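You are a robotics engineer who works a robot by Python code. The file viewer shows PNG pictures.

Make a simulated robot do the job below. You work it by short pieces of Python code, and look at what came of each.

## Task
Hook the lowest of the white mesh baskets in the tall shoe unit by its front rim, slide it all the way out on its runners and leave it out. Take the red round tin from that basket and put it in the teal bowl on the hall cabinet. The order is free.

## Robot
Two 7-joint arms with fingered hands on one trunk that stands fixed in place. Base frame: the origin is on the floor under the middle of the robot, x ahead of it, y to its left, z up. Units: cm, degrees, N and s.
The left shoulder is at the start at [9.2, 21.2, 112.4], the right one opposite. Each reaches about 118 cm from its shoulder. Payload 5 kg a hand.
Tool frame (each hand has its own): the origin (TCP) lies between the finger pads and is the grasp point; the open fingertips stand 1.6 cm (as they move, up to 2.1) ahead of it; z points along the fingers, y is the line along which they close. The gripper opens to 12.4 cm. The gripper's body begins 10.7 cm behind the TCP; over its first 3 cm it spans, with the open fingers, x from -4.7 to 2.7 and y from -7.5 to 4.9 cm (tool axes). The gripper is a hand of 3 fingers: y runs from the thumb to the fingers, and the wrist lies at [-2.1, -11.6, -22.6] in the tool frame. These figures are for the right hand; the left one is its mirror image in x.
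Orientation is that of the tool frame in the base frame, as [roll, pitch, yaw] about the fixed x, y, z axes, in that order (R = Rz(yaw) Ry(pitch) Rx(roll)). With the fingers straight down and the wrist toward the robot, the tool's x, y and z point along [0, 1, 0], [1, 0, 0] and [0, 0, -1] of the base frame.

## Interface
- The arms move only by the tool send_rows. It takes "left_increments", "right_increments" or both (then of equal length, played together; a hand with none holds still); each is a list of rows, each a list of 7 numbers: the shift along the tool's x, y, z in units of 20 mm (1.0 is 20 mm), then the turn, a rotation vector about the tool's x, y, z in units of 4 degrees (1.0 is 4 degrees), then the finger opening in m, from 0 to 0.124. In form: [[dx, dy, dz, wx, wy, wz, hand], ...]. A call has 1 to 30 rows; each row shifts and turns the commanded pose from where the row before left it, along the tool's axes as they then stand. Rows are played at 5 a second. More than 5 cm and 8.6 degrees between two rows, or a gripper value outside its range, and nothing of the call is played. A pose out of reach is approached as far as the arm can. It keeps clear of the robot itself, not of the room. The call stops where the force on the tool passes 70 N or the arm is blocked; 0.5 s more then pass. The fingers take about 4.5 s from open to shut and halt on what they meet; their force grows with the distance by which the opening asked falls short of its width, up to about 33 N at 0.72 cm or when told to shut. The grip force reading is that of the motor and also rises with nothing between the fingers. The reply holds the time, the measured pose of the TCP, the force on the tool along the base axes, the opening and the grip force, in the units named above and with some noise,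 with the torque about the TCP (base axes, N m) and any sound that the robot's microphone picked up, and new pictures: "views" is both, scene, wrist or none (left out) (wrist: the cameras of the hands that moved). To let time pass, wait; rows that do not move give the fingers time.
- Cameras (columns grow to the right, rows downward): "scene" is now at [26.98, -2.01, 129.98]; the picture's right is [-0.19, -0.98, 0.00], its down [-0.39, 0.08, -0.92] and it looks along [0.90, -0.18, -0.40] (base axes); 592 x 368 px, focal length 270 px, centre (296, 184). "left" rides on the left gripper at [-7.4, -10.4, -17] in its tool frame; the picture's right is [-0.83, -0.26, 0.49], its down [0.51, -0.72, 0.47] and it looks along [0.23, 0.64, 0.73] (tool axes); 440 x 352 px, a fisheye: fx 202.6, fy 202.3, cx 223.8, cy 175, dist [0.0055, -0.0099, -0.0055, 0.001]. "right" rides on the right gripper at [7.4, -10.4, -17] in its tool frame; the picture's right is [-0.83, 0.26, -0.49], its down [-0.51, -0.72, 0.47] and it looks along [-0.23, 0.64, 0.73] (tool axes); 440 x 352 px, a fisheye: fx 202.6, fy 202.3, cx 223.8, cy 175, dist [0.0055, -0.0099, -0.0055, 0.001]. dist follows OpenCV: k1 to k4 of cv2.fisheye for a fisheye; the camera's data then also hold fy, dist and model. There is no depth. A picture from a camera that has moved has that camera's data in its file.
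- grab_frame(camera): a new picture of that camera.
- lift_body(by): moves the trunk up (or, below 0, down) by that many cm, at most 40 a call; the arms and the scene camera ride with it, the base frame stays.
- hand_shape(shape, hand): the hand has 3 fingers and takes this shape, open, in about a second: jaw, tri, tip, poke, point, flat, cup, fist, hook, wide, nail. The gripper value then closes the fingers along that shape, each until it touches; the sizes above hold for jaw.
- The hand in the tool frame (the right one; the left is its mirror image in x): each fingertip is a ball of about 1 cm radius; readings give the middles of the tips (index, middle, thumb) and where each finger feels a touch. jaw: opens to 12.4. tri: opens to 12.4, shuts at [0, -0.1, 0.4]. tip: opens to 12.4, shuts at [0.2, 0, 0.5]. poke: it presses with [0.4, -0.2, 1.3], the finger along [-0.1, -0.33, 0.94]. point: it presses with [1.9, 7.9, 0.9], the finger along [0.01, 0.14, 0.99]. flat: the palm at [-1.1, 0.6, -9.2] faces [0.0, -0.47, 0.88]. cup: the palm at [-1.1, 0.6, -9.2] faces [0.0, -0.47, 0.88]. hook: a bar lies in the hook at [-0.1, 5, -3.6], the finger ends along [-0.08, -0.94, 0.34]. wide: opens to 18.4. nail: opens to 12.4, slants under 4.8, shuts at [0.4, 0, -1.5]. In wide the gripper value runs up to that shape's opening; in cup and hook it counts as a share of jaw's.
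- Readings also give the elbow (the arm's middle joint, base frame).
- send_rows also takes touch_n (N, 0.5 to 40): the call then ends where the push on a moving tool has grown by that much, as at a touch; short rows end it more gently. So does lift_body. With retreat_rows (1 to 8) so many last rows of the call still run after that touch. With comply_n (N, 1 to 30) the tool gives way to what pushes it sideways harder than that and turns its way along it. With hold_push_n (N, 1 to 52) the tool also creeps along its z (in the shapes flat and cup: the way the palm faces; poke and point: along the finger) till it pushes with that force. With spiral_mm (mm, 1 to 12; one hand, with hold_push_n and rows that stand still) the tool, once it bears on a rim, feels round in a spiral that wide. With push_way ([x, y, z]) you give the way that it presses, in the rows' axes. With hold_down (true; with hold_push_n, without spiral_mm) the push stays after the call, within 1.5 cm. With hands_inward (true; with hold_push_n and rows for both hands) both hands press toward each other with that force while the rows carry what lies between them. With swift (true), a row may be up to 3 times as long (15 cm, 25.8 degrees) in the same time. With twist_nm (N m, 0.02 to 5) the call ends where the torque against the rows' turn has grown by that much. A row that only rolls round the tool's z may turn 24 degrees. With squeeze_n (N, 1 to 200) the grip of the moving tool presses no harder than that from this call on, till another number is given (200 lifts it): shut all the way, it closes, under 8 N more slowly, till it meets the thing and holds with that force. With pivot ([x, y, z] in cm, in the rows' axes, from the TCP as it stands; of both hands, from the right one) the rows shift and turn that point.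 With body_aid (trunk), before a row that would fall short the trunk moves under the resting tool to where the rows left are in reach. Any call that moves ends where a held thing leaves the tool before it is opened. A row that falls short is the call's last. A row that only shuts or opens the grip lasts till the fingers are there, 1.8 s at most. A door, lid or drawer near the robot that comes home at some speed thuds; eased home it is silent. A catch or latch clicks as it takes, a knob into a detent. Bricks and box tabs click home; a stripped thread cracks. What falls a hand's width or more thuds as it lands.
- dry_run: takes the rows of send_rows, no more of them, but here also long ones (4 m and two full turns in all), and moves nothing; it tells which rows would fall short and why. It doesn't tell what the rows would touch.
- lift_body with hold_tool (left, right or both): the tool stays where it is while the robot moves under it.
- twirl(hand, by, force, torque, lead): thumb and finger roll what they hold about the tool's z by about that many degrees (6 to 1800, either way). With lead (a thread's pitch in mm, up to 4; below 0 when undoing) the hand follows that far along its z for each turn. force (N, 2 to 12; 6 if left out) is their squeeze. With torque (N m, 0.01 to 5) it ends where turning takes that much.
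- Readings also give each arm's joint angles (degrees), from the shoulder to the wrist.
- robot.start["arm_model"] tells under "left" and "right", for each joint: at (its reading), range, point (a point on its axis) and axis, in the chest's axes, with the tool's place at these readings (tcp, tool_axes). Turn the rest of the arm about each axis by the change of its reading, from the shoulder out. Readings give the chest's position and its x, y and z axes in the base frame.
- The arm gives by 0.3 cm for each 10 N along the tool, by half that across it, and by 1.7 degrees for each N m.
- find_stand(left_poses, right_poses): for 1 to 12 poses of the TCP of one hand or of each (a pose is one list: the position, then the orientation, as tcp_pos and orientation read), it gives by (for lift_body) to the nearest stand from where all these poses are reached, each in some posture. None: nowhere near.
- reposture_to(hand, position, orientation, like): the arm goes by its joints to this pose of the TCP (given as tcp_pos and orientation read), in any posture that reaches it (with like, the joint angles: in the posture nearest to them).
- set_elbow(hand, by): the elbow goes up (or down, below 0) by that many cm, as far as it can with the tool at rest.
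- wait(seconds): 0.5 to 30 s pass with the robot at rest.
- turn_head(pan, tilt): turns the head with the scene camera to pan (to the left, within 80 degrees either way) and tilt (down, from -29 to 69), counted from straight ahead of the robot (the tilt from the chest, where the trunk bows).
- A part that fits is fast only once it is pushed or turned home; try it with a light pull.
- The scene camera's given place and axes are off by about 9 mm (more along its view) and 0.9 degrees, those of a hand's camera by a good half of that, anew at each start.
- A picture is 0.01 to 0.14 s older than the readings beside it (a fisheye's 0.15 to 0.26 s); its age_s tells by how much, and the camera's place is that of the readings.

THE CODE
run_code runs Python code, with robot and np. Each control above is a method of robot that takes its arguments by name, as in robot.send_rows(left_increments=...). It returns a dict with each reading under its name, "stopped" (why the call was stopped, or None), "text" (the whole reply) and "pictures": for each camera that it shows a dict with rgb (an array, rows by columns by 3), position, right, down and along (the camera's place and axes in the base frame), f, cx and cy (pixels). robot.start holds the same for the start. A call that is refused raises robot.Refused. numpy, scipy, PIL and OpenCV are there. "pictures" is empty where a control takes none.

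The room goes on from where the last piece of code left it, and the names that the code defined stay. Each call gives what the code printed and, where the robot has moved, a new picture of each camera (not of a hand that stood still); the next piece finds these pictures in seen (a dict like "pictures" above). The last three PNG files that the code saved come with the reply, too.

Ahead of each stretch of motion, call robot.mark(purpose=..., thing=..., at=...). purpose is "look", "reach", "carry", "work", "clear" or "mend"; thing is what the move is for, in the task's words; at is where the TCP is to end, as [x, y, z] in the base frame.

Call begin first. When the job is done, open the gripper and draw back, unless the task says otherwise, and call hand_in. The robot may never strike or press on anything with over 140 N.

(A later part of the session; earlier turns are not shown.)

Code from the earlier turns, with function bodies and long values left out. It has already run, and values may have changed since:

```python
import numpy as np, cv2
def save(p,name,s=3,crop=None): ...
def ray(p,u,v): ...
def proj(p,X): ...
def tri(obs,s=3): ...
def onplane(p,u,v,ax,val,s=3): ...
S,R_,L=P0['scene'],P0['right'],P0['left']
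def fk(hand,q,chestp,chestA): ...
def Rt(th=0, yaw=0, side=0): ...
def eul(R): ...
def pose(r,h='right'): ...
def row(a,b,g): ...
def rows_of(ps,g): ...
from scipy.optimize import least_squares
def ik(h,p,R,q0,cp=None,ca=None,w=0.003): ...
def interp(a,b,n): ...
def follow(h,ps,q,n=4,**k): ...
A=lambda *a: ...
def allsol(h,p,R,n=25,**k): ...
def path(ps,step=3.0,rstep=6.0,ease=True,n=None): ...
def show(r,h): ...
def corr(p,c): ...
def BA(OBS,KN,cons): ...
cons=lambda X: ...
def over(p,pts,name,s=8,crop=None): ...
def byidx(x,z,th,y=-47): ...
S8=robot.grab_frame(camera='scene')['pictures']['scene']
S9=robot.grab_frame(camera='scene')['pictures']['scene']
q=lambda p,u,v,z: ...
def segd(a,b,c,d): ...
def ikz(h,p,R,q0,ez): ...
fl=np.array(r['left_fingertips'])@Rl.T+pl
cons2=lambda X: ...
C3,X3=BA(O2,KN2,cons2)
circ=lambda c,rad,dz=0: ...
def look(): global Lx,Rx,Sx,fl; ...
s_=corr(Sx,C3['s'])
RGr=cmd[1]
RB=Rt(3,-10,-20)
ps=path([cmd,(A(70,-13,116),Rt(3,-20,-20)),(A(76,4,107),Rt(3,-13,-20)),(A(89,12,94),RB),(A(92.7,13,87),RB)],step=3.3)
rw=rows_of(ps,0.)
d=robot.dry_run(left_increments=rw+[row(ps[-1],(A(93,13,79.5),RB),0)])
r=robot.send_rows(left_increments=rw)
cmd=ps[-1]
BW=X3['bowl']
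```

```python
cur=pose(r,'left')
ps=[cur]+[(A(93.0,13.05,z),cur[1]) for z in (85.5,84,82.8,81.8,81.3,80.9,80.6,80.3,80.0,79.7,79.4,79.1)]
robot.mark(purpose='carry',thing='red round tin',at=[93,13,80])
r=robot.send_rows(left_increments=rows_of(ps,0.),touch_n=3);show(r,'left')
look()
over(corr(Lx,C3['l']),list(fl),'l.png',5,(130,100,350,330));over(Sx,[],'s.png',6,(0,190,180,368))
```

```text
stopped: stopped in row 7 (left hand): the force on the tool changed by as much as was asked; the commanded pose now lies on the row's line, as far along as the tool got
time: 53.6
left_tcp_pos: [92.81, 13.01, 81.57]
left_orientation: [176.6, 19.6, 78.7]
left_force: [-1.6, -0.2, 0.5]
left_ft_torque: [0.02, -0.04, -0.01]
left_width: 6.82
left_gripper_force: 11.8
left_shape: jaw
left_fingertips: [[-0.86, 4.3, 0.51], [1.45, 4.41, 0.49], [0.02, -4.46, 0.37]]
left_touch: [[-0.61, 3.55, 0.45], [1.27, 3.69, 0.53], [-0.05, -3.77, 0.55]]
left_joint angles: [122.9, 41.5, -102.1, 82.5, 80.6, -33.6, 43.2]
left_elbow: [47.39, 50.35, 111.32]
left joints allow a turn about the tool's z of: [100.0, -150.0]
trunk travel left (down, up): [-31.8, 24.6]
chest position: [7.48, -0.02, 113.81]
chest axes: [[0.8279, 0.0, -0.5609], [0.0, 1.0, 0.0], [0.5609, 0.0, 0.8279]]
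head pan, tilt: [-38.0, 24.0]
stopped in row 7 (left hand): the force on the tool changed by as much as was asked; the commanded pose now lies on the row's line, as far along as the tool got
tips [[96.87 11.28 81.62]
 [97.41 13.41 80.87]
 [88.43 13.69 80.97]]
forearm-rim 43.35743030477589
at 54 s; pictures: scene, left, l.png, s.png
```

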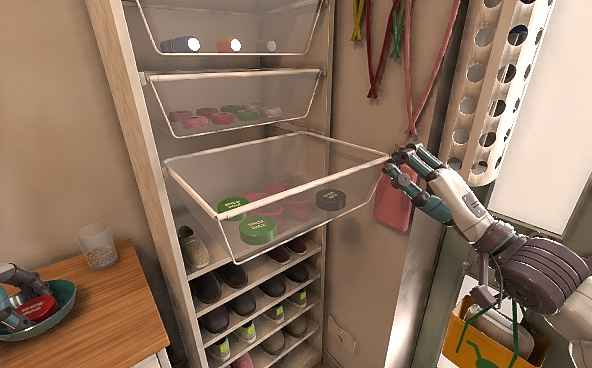

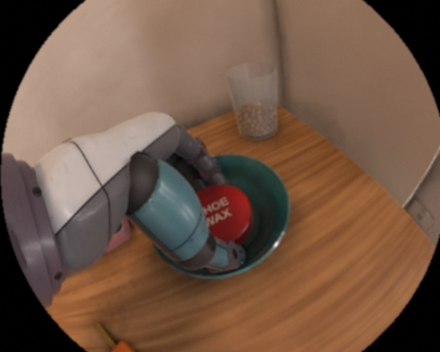

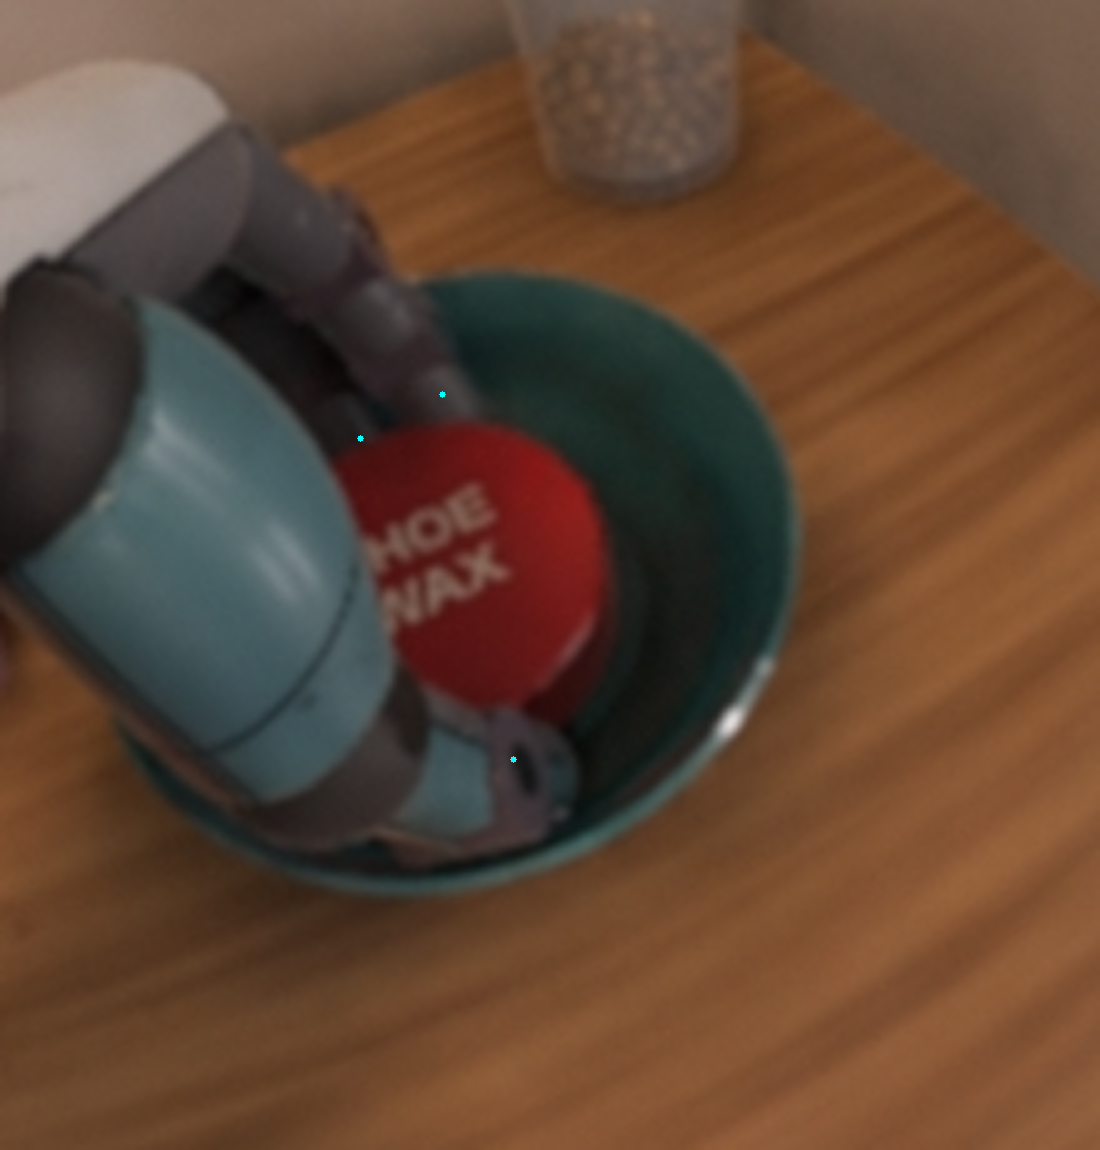

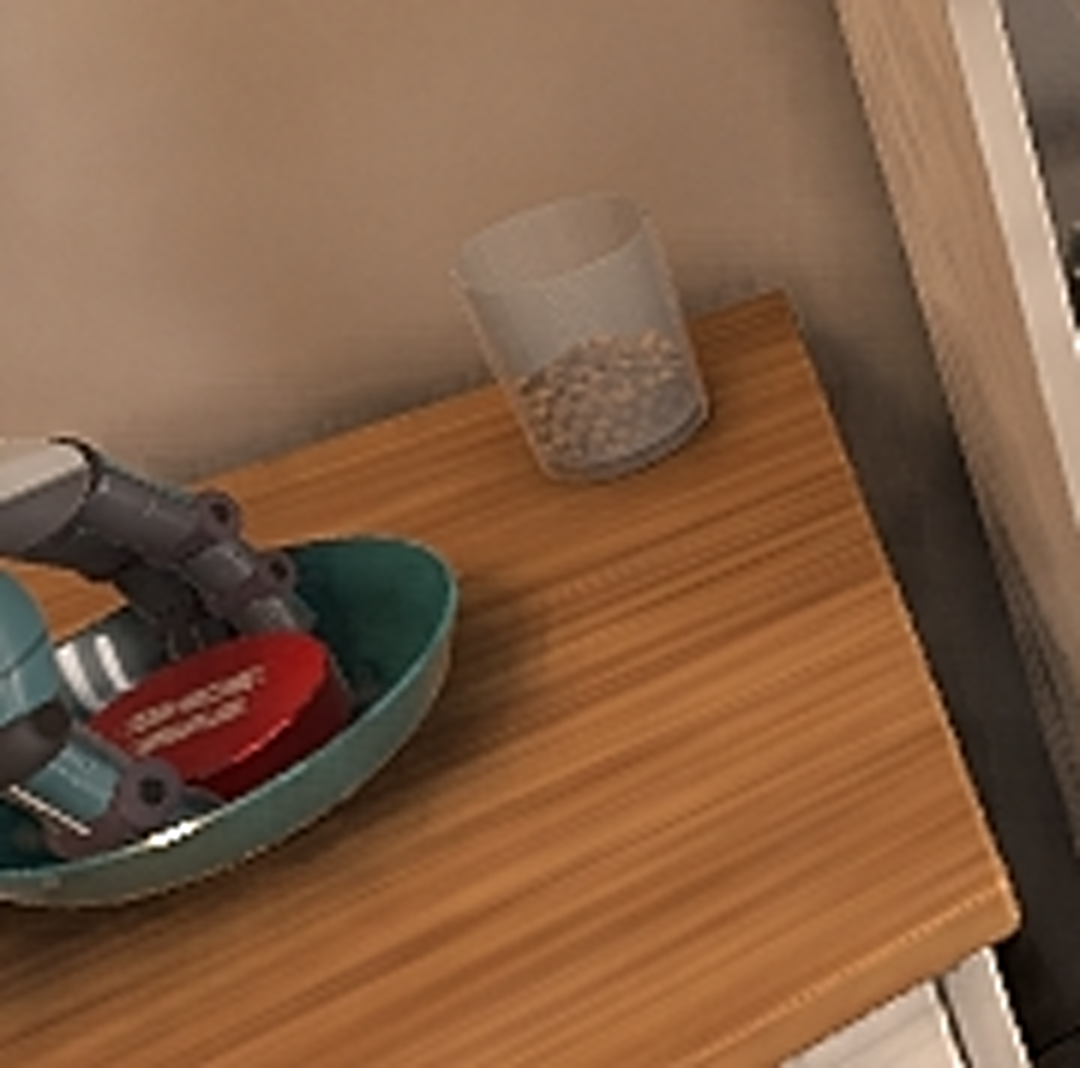

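```python
r=robot.wait(seconds=0.6);show(r,'left')
lx=corr(Lx,C3['l'])
pl_=[(130+u/5,100+v/5) for u,v in[(420,279),(520,271),(620,291),(720,352),(780,440),(800,540),(778,660),(715,755),(620,830),(520,876),(420,894),(320,886),(220,845),(140,770)]]
ps_=[(160+u/12,215+v/12) for u,v in[(150,475),(200,380),(300,290),(430,235),(560,214),(700,228),(790,285),(822,360),(760,478),(650,550),(480,602),(330,612),(210,570)]]
sc=corr(S,C3['s'])
def f(x):
    return [np.linalg.norm(onplane(p,u,v,2,x[2],1)[:2]-x[:2])-x[3] for p,l in((lx,pl_),(sc,ps_)) for u,v in l]
s=least_squares(f,[93,13,82,7.4]);print(s.x,np.abs(s.fun).max())
print(tri([(lx,(130+745/5)*3,(100+35/5)*3),(corr(Sx,C3['s']),785/2,570+293/2)]))
```

```text
stopped: None
time: 54.2
left_tcp_pos: [92.81, 13.01, 81.57]
left_orientation: [176.6, 19.6, 78.7]
left_force: [-1.5, 0.6, 0.3]
left_mean force: [-0.88, 0.0, 0.56]
left_ft_torque: [-0.04, -0.01, 0.04]
left_width: 6.82
left_gripper_force: 12.5
left_shape: jaw
left_fingertips: [[-0.86, 4.3, 0.51], [1.45, 4.41, 0.49], [0.02, -4.46, 0.37]]
left_touch: [[-0.58, 3.53, 0.32], [1.33, 3.71, 0.56], [0.06, -3.77, 0.53]]
left_joint angles: [122.9, 41.5, -102.1, 82.5, 80.6, -33.6, 43.2]
left_elbow: [47.29, 50.32, 110.94]
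trunk travel left (down, up): [-31.8, 24.6]
chest position: [7.48, -0.02, 113.81]
chest axes: [[0.8279, 0.0, -0.5609], [0.0, 1.0, 0.0], [0.5609, 0.0, 0.8279]]
head pan, tilt: [-38.0, 24.0]
[93.42 13.04 82.16  7.55] 0.2579824698815827
(array([111.27,  -7.58,  78.81]), [1.17, 1.17])
at 54 s; pictures: scene
```

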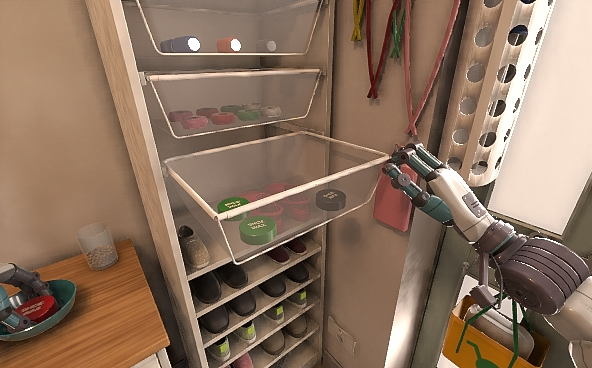

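```python
cur=pose(r,'left')
ps=[cur]+[(cur[0]+A(dx,0,dz),cur[1]) for dx,dz in ((-.25,-.25),(-.45,-.5),(-.55,-.75),(-.6,-1.0),(-.6,-1.25),(-.6,-1.5),(-.6,-1.75))]
robot.mark(purpose='carry',thing='red round tin',at=[92.3,13,80.2])
r=robot.send_rows(left_increments=rows_of(ps,0.),touch_n=3.5);show(r,'left')
look()
over(corr(Lx,C3['l']),list(fl),'l.png',5,(130,100,350,330));over(Sx,[],'s.png',6,(0,190,180,368))
```

```text
stopped: stopped in row 3 (left hand): the force on the tool changed by as much as was asked; the commanded pose now lies on the row's line, as far along as the tool got
time: 55.2
left_tcp_pos: [92.85, 13.03, 81.4]
left_orientation: [176.7, 19.7, 78.6]
left_force: [1.1, -0.9, 0.0]
left_ft_torque: [-0.01, 0.03, 0.0]
left_width: 6.8
left_gripper_force: 11.5
left_shape: jaw
left_fingertips: [[-0.86, 4.3, 0.51], [1.52, 4.5, 0.38], [-0.13, -4.48, 0.42]]
left_touch: [[-0.58, 3.66, 0.36], [1.34, 3.73, 0.55], [0.08, -3.72, 0.38]]
left_joint angles: [122.8, 41.7, -101.9, 82.7, 80.5, -33.8, 43.3]
left_elbow: [47.1, 50.32, 111.51]
left joints allow a turn about the tool's z of: [100.0, -150.0]
trunk travel left (down, up): [-31.8, 24.6]
chest position: [7.49, -0.01, 113.81]
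chest axes: [[0.8278, 0.0, -0.561], [0.0, 1.0, -0.0001], [0.561, 0.0001, 0.8278]]
head pan, tilt: [-38.0, 24.0]
stopped in row 3 (left hand): the force on the tool changed by as much as was asked; the commanded pose now lies on the row's line, as far along as the tool got
tips [[96.91 11.3  81.44]
 [97.55 13.5  80.77]
 [88.42 13.57 80.81]]
forearm-rim 43.472071202621414
at 55 s; pictures: scene, l.png, s.png
```

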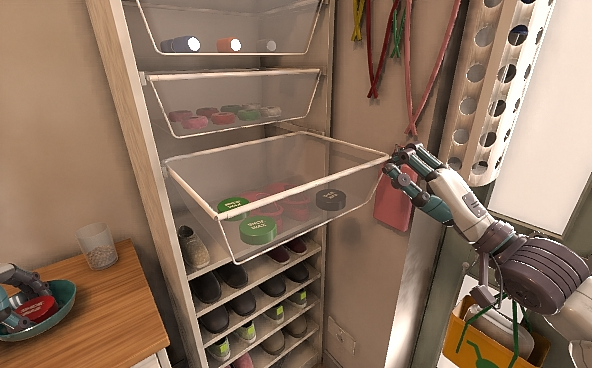

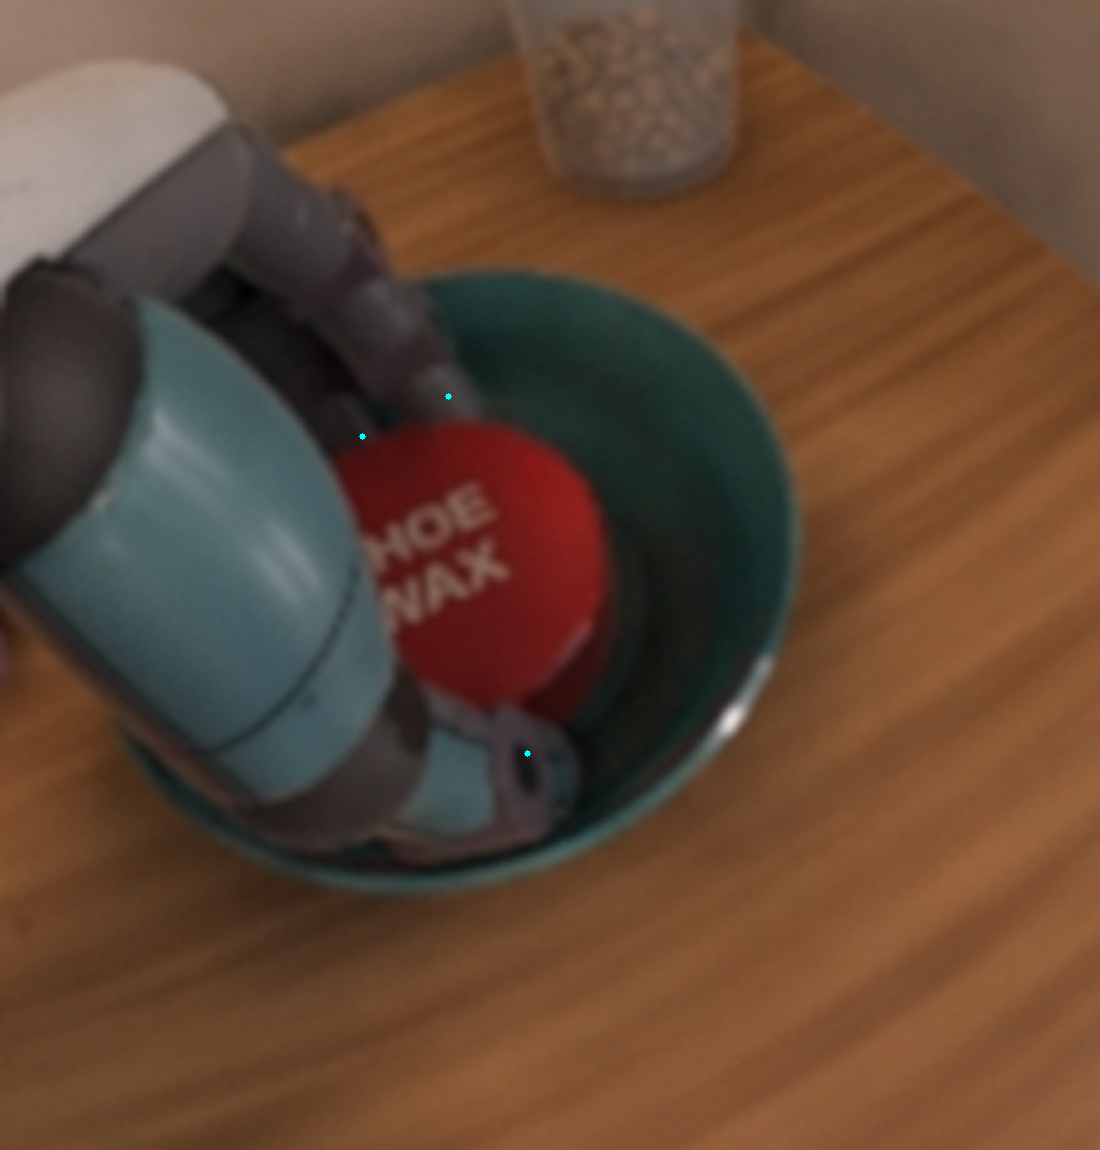

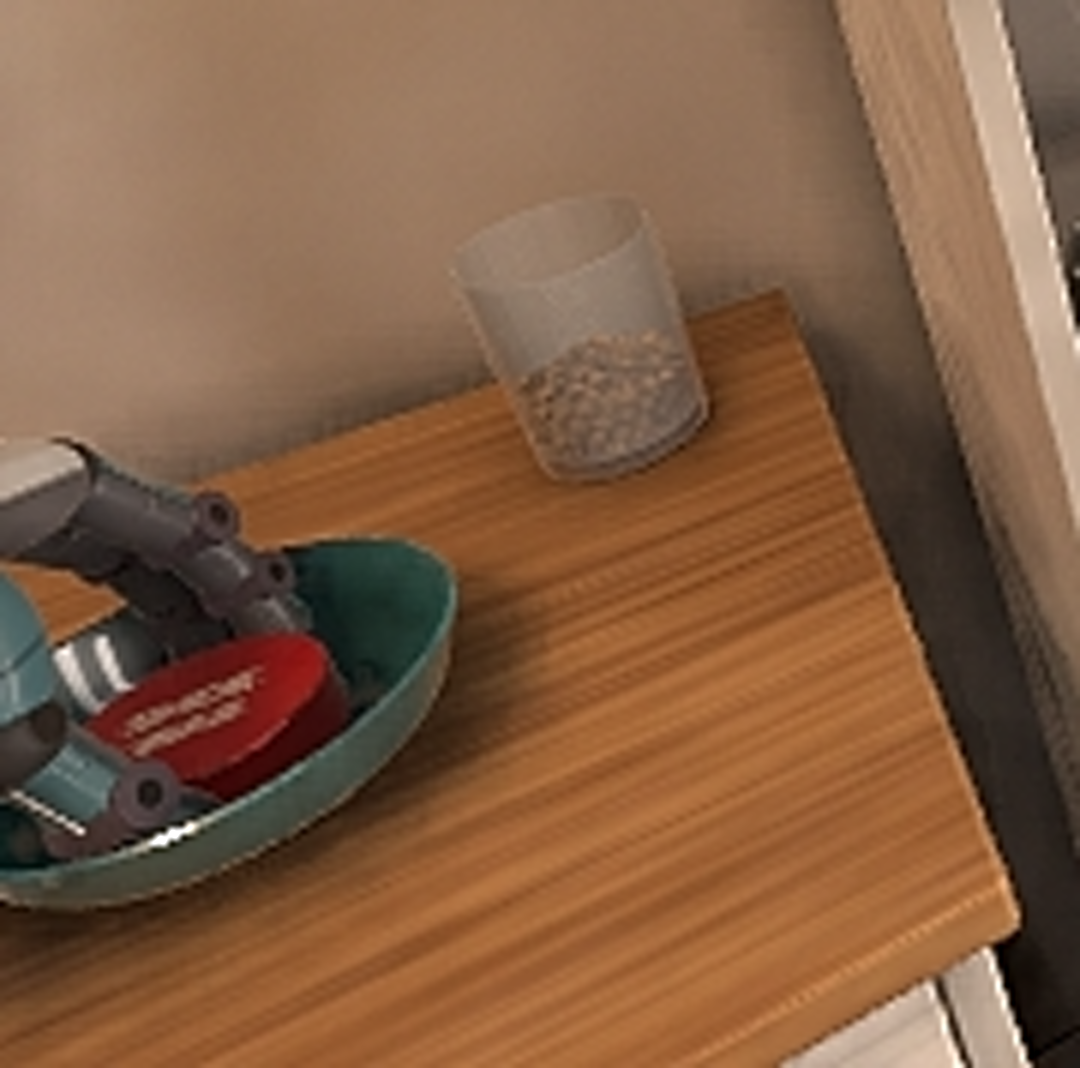

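```python
cur=pose(r,'left')
D=[(0,0,0),(0,0,.15),(0,0,.5),(0,0,1.2),(0,0,2.4),(0,.2,4.2),(-.5,.6,6.8),(-1.8,1.4,10),(-3.8,2.4,13),(-6,3.4,15.5),(-7.8,4.2,17.2),(-8.6,4.6,18)]
g=[.075,.079,.082,.085,.088,.092,.098,.104,.11,.116,.124,.124]
ps=[cur]+[(cur[0]+A(*d),cur[1]) for d in D]
robot.mark(purpose='clear',thing='red round tin',at=list(ps[-1][0]))
r=robot.send_rows(left_increments=rows_of(ps,g));show(r,'left')
look()
save(Lx,'l.png',3);over(Sx,[],'s.png',6,(0,190,180,368));over(Sx,[],'b.png',6,(150,110,410,280))
```

```text
stopped: None
time: 58.9
left_tcp_pos: [84.0, 17.88, 99.65]
left_orientation: [176.7, 20.0, 78.8]
left_force: [0.2, -0.8, 0.2]
left_ft_torque: [-0.02, -0.02, 0.02]
left_width: 11.77
left_gripper_force: 0.1
left_shape: jaw
left_fingertips: [[-0.88, 7.1, 0.4], [1.57, 7.11, 0.5], [-0.05, -7.29, 0.21]]
left_joint angles: [135.2, 54.5, -97.3, 99.4, 86.0, -47.6, 44.8]
left_elbow: [39.33, 57.9, 118.48]
left joints allow a turn about the tool's z of: [180.0, -170.0]
trunk travel left (down, up): [-31.8, 24.6]
chest position: [7.23, -0.0, 114.08]
chest axes: [[0.8289, 0.0, -0.5594], [-0.0001, 1.0, 0.0], [0.5594, 0.0, 0.8289]]
head pan, tilt: [-38.0, 24.0]
tips [[90.82 15.69 99.96]
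 [91.27 17.91 99.03]
 [76.82 19.03 99.08]]
forearm-rim 48.75684557266712
at 59 s; pictures: scene, left, l.png, s.png, b.png
```

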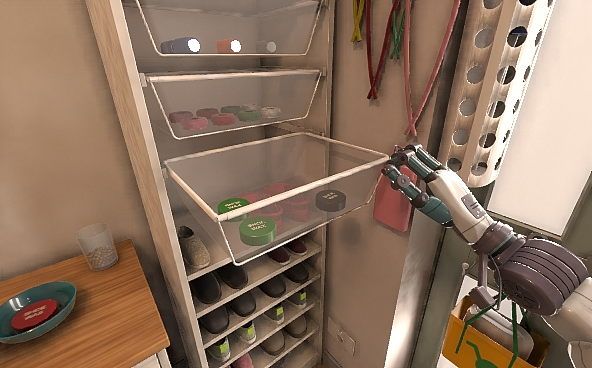

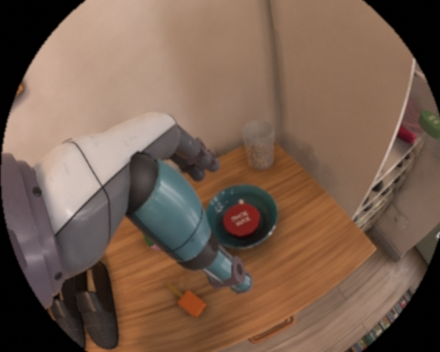

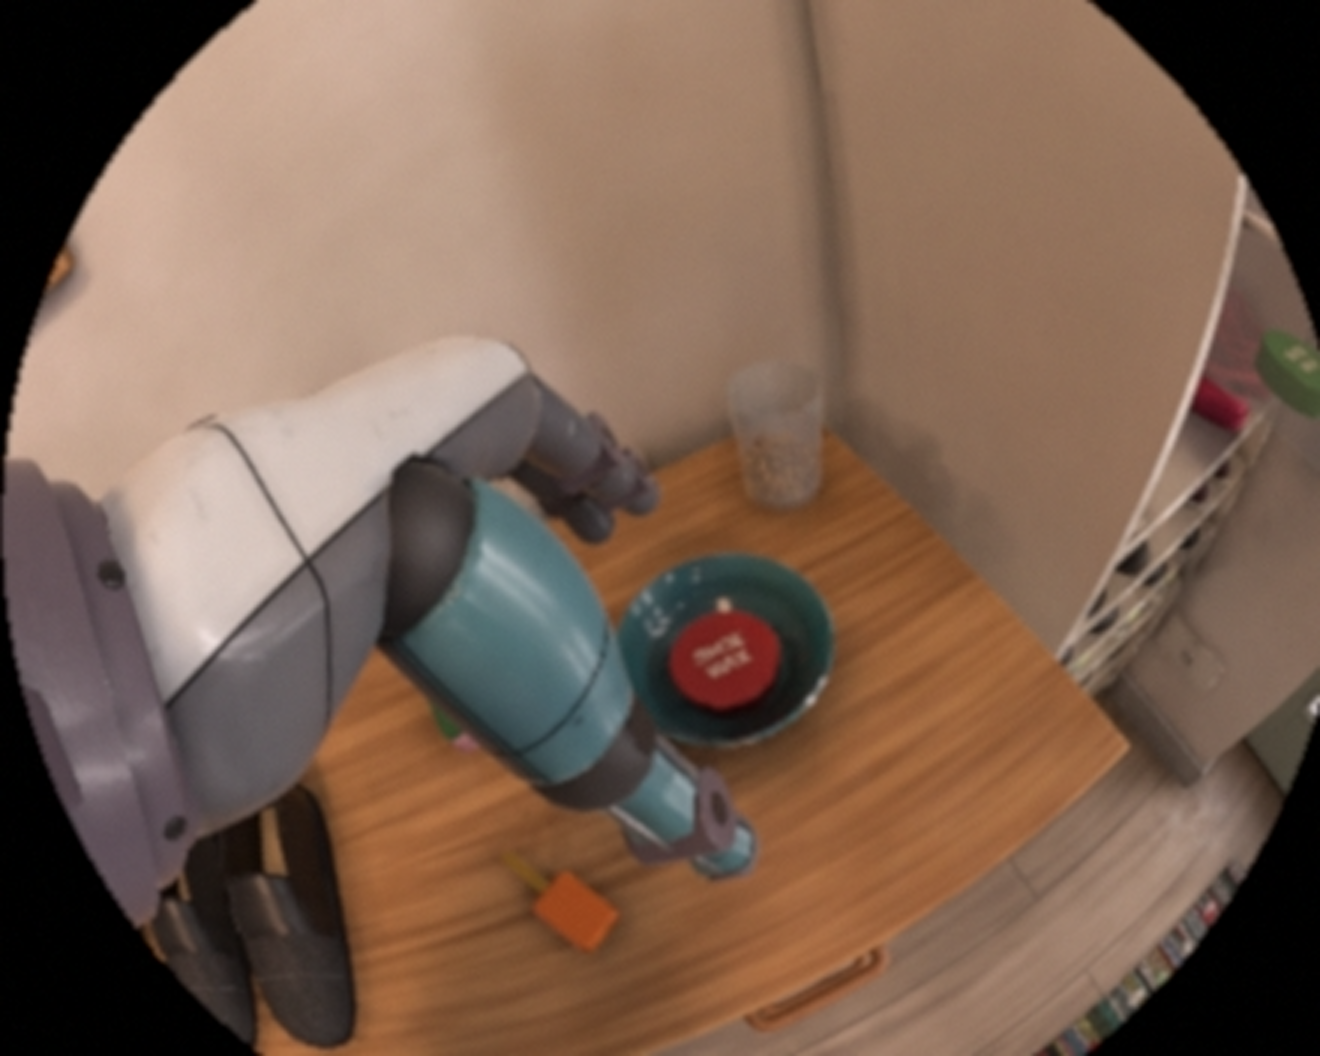

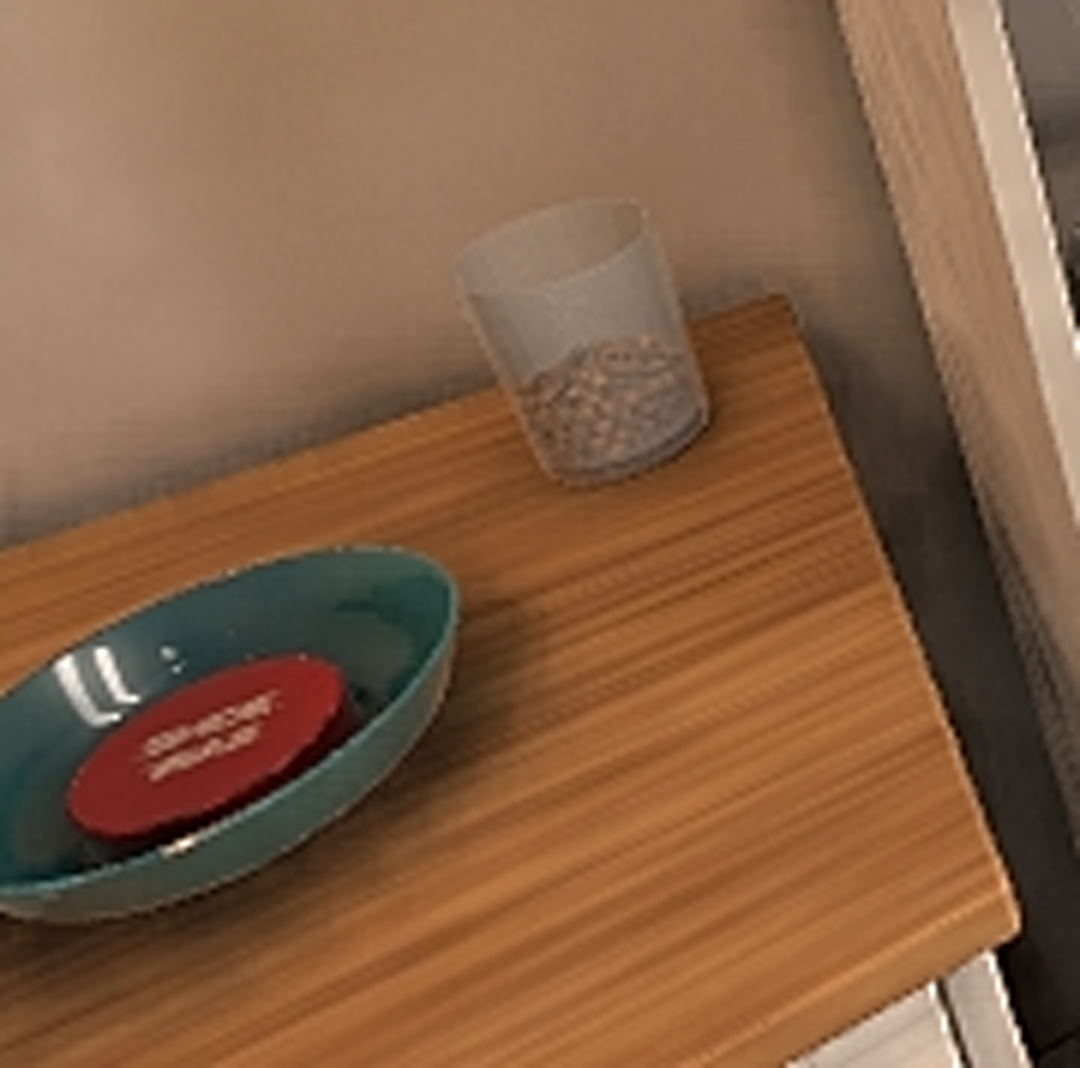

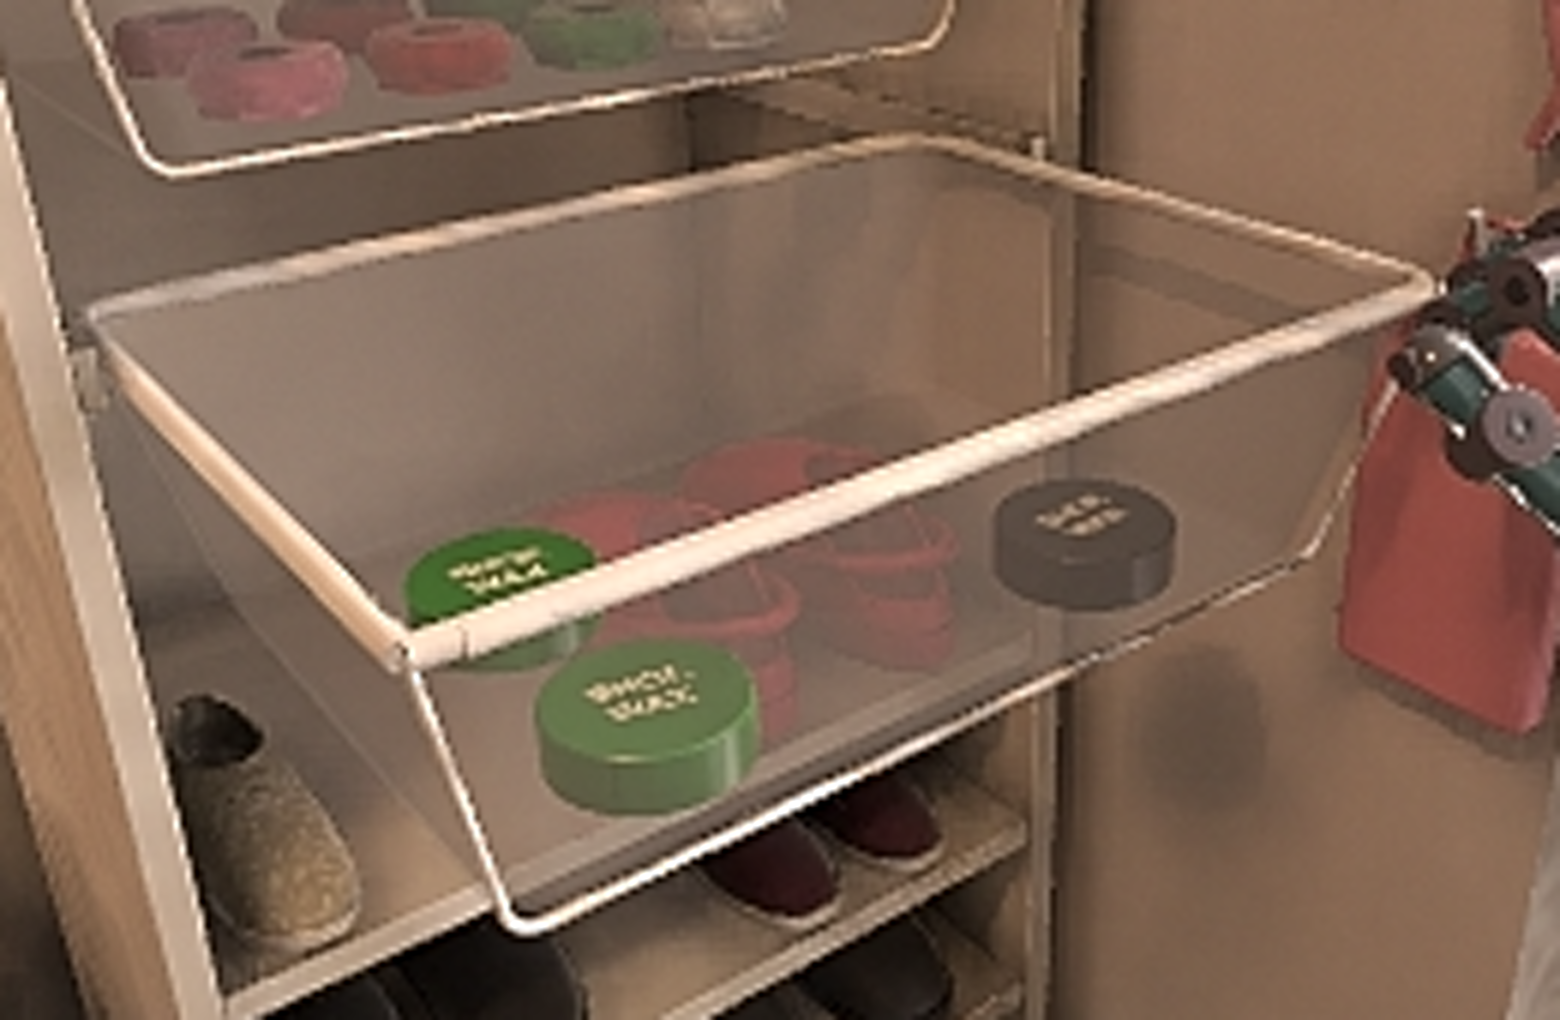

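```python
for nm,p,a,b in (('stop',S8,(410,645),(1452,277)),('released',S9,(409,645),(1447,277)),('now',Sx,(403,652),(1432,287))):
    c_=corr(p,C3['s']);print(nm,onplane(c_,150+a[0]/6,110+a[1]/6,2,109,1),onplane(c_,150+b[0]/6,110+b[1]/6,1,-60.3,1))
print(pose(r,'right'),r['right_fingertips'])
```

```text
stop [ 57.91 -17.85 109.  ] [ 58.05 -60.3  108.93]
released [ 57.92 -17.9  109.  ] [ 58.16 -60.3  108.92]
now [ 58.45 -17.94 109.  ] [ 58.64 -60.3  108.88]
(array([ 51.57, -50.65, 105.91]), array([[ 0.  ,  0.26,  0.97],
       [ 1.  ,  0.  , -0.  ],
       [-0.  ,  0.97, -0.26]])) [[1.05, 4.21, -2.03], [-1.47, 4.57, -1.18], [6.24, 5.93, -5.12]]
at 59 s; pictures: none, as the robot has not moved
```

```python
cur=pose(r,'right');Rr=cur[1]
ps=[cur]+[(A(x,-50.5,z),Rr) for x,z in((52.8,106.4),(55,107),(57.4,107.2),(59.4,106.9),(60.5,106.1),(60.9,105.1),(60.9,104.2),(60.6,103.5))]
robot.mark(purpose='mend',thing='lowest white mesh basket',at=[59.8,-50.5,103.3])
r=robot.send_rows(right_increments=rows_of(ps,.124));print(r['stopped'],r['right_tcp_pos'],r['right_force'],r.get('right_touch'))
cur=ps[-1]
ps=[cur]+[(A(x,-50.5,103.2),Rr) for x in(60.3,60,59.7,59.4,59.1,58.8)]
r=robot.send_rows(right_increments=rows_of(ps,.124),touch_n=6);show(r,'right')
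Sy=robot.grab_frame(camera='scene')['pictures']['scene'];over(Sy,[],'b.png',6,(150,110,410,280))
```

```text
None [60.74, -50.5, 103.43] [1.0, 1.1, -0.5] None
stopped: stopped in row 5 (right hand): the force on the tool changed by as much as was asked; the commanded pose now lies on the row's line, as far along as the tool got
time: 62.6
right_tcp_pos: [59.99, -50.42, 103.09]
right_orientation: [105.6, 0.0, 89.9]
right_force: [3.4, -0.4, 3.7]
right_ft_torque: [0.08, 0.25, -0.04]
right_width: 4.01
right_gripper_force: 0.1
right_shape: hook
right_fingertips: [[1.26, 4.31, -1.99], [-1.47, 4.57, -1.18], [6.24, 5.93, -5.12]]
right_touch: [[1.2, 3.86, -2.71], -, -]
right_joint angles: [7.1, 37.6, 38.7, 132.9, 26.5, -7.4, 25.3]
right_elbow: [-5.08, -52.26, 79.1]
right joints allow a turn about the tool's z of: [60.0, -230.0]
trunk travel left (down, up): [-32.0, 24.3]
chest position: [7.26, 0.03, 114.08]
chest axes: [[0.8288, -0.0001, -0.5595], [0.0, 1.0, -0.0002], [0.5595, 0.0002, 0.8288]]
head pan, tilt: [-38.0, 24.0]
stopped in row 5 (right hand): the force on the tool changed by as much as was asked; the commanded pose now lies on the row's line, as far along as the tool got
at 63 s; pictures: scene, right, b.png
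```

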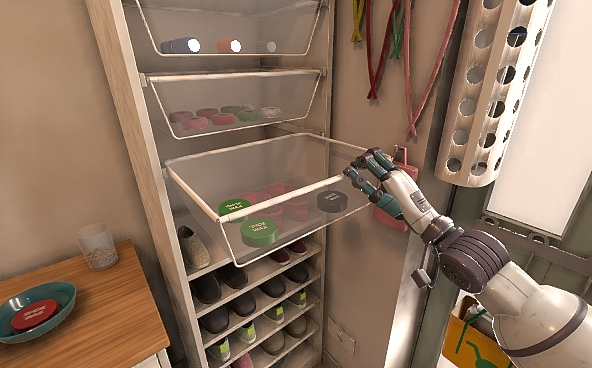

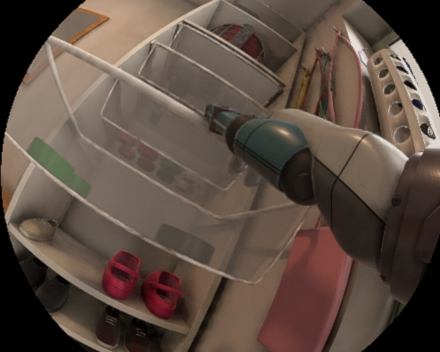

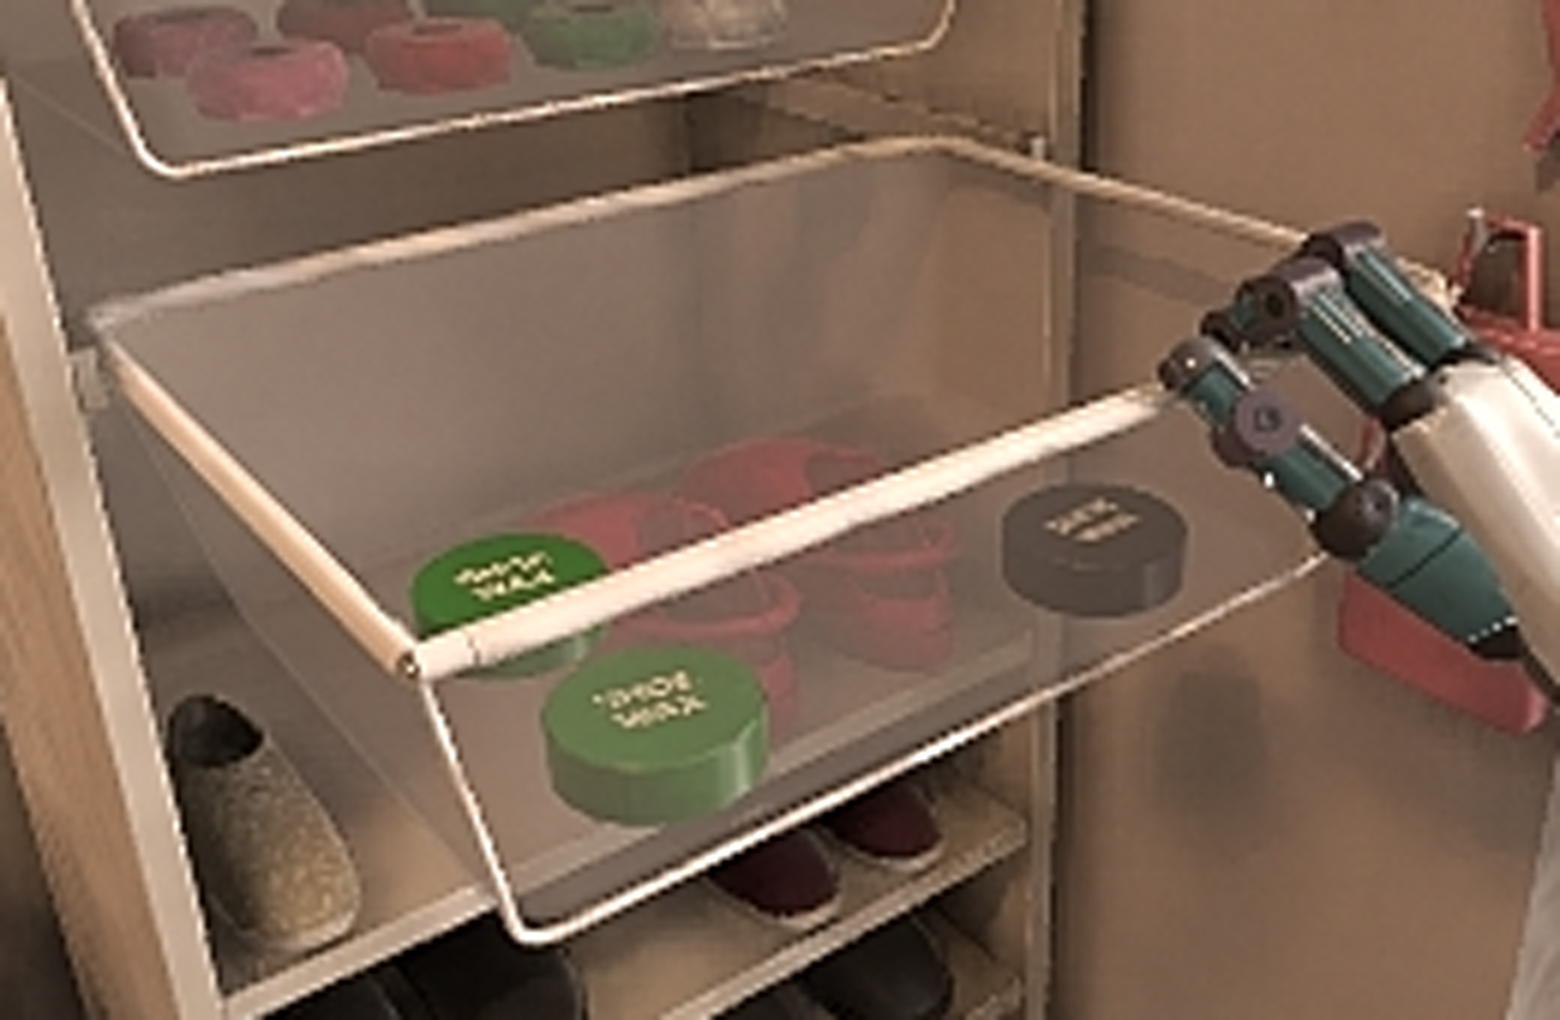

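```python
cur=(A(59.8,-50.5,103.1),Rr)
ps=[cur]+[(cur[0]+A(*d),cur[1]) for d in [(.15,0,.5),(.45,0,1.3),(.5,0,2.4),(.1,0,3.6),(-1.1,-.2,4.3),(-3.2,-.4,4.4),(-5.8,-.7,3.8),(-8.4,-1,2.4),(-10.5,-1.3,.5),(-11.6,-1.5,-1)]]
d=robot.dry_run(right_increments=rows_of(ps,.124));print(d['text']);assert 'every row' in d['text']
robot.mark(purpose='clear',thing='lowest white mesh basket',at=list(ps[-1][0]))
r=robot.send_rows(right_increments=rows_of(ps,.124));show(r,'both')
Sy=robot.grab_frame(camera='scene')['pictures']['scene'];over(Sy,[],'b.png',6,(150,110,410,280));save(Sy,'s.png',3)
```

```text
every row is in reach
right fingertips at the last pose, as now bent (base frame): [[47.5, -50.9, 106.8], [48.3, -53.6, 106.9], [44.9, -45.9, 109.1]]
stopped: None
time: 65.3
left_tcp_pos: [83.98, 17.78, 99.38]
left_orientation: [176.9, 20.0, 78.7]
left_force: [0.1, 0.1, -0.4]
left_ft_torque: [0.01, 0.01, 0.01]
left_width: 11.8
left_gripper_force: 0.1
left_shape: jaw
left_fingertips: [[-0.88, 7.1, 0.4], [1.57, 7.11, 0.5], [-0.05, -7.29, 0.21]]
left_joint angles: [135.0, 54.5, -97.2, 99.3, 86.1, -47.6, 44.7]
left_elbow: [39.5, 57.97, 118.12]
right_tcp_pos: [48.01, -51.91, 102.18]
right_orientation: [105.1, 0.1, 90.0]
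right_force: [0.4, 0.1, -0.8]
right_ft_torque: [0.0, 0.0, -0.02]
right_width: 4.01
right_gripper_force: 0.0
right_shape: hook
right_fingertips: [[1.16, 4.27, -2.03], [-1.47, 4.57, -1.18], [6.24, 5.93, -5.12]]
right_joint angles: [-15.6, 31.9, 52.6, 138.7, 31.7, 6.0, 27.3]
right_elbow: [-19.6, -48.81, 86.15]
right joints allow a turn about the tool's z of: [20.0, -180.0]
trunk travel left (down, up): [-32.0, 24.3]
chest position: [7.24, -0.0, 114.08]
chest axes: [[0.8288, -0.0001, -0.5595], [0.0001, 1.0, 0.0], [0.5595, -0.0001, 0.8288]]
head pan, tilt: [-38.0, 24.0]
at 65 s; pictures: scene, right, b.png, s.png
```

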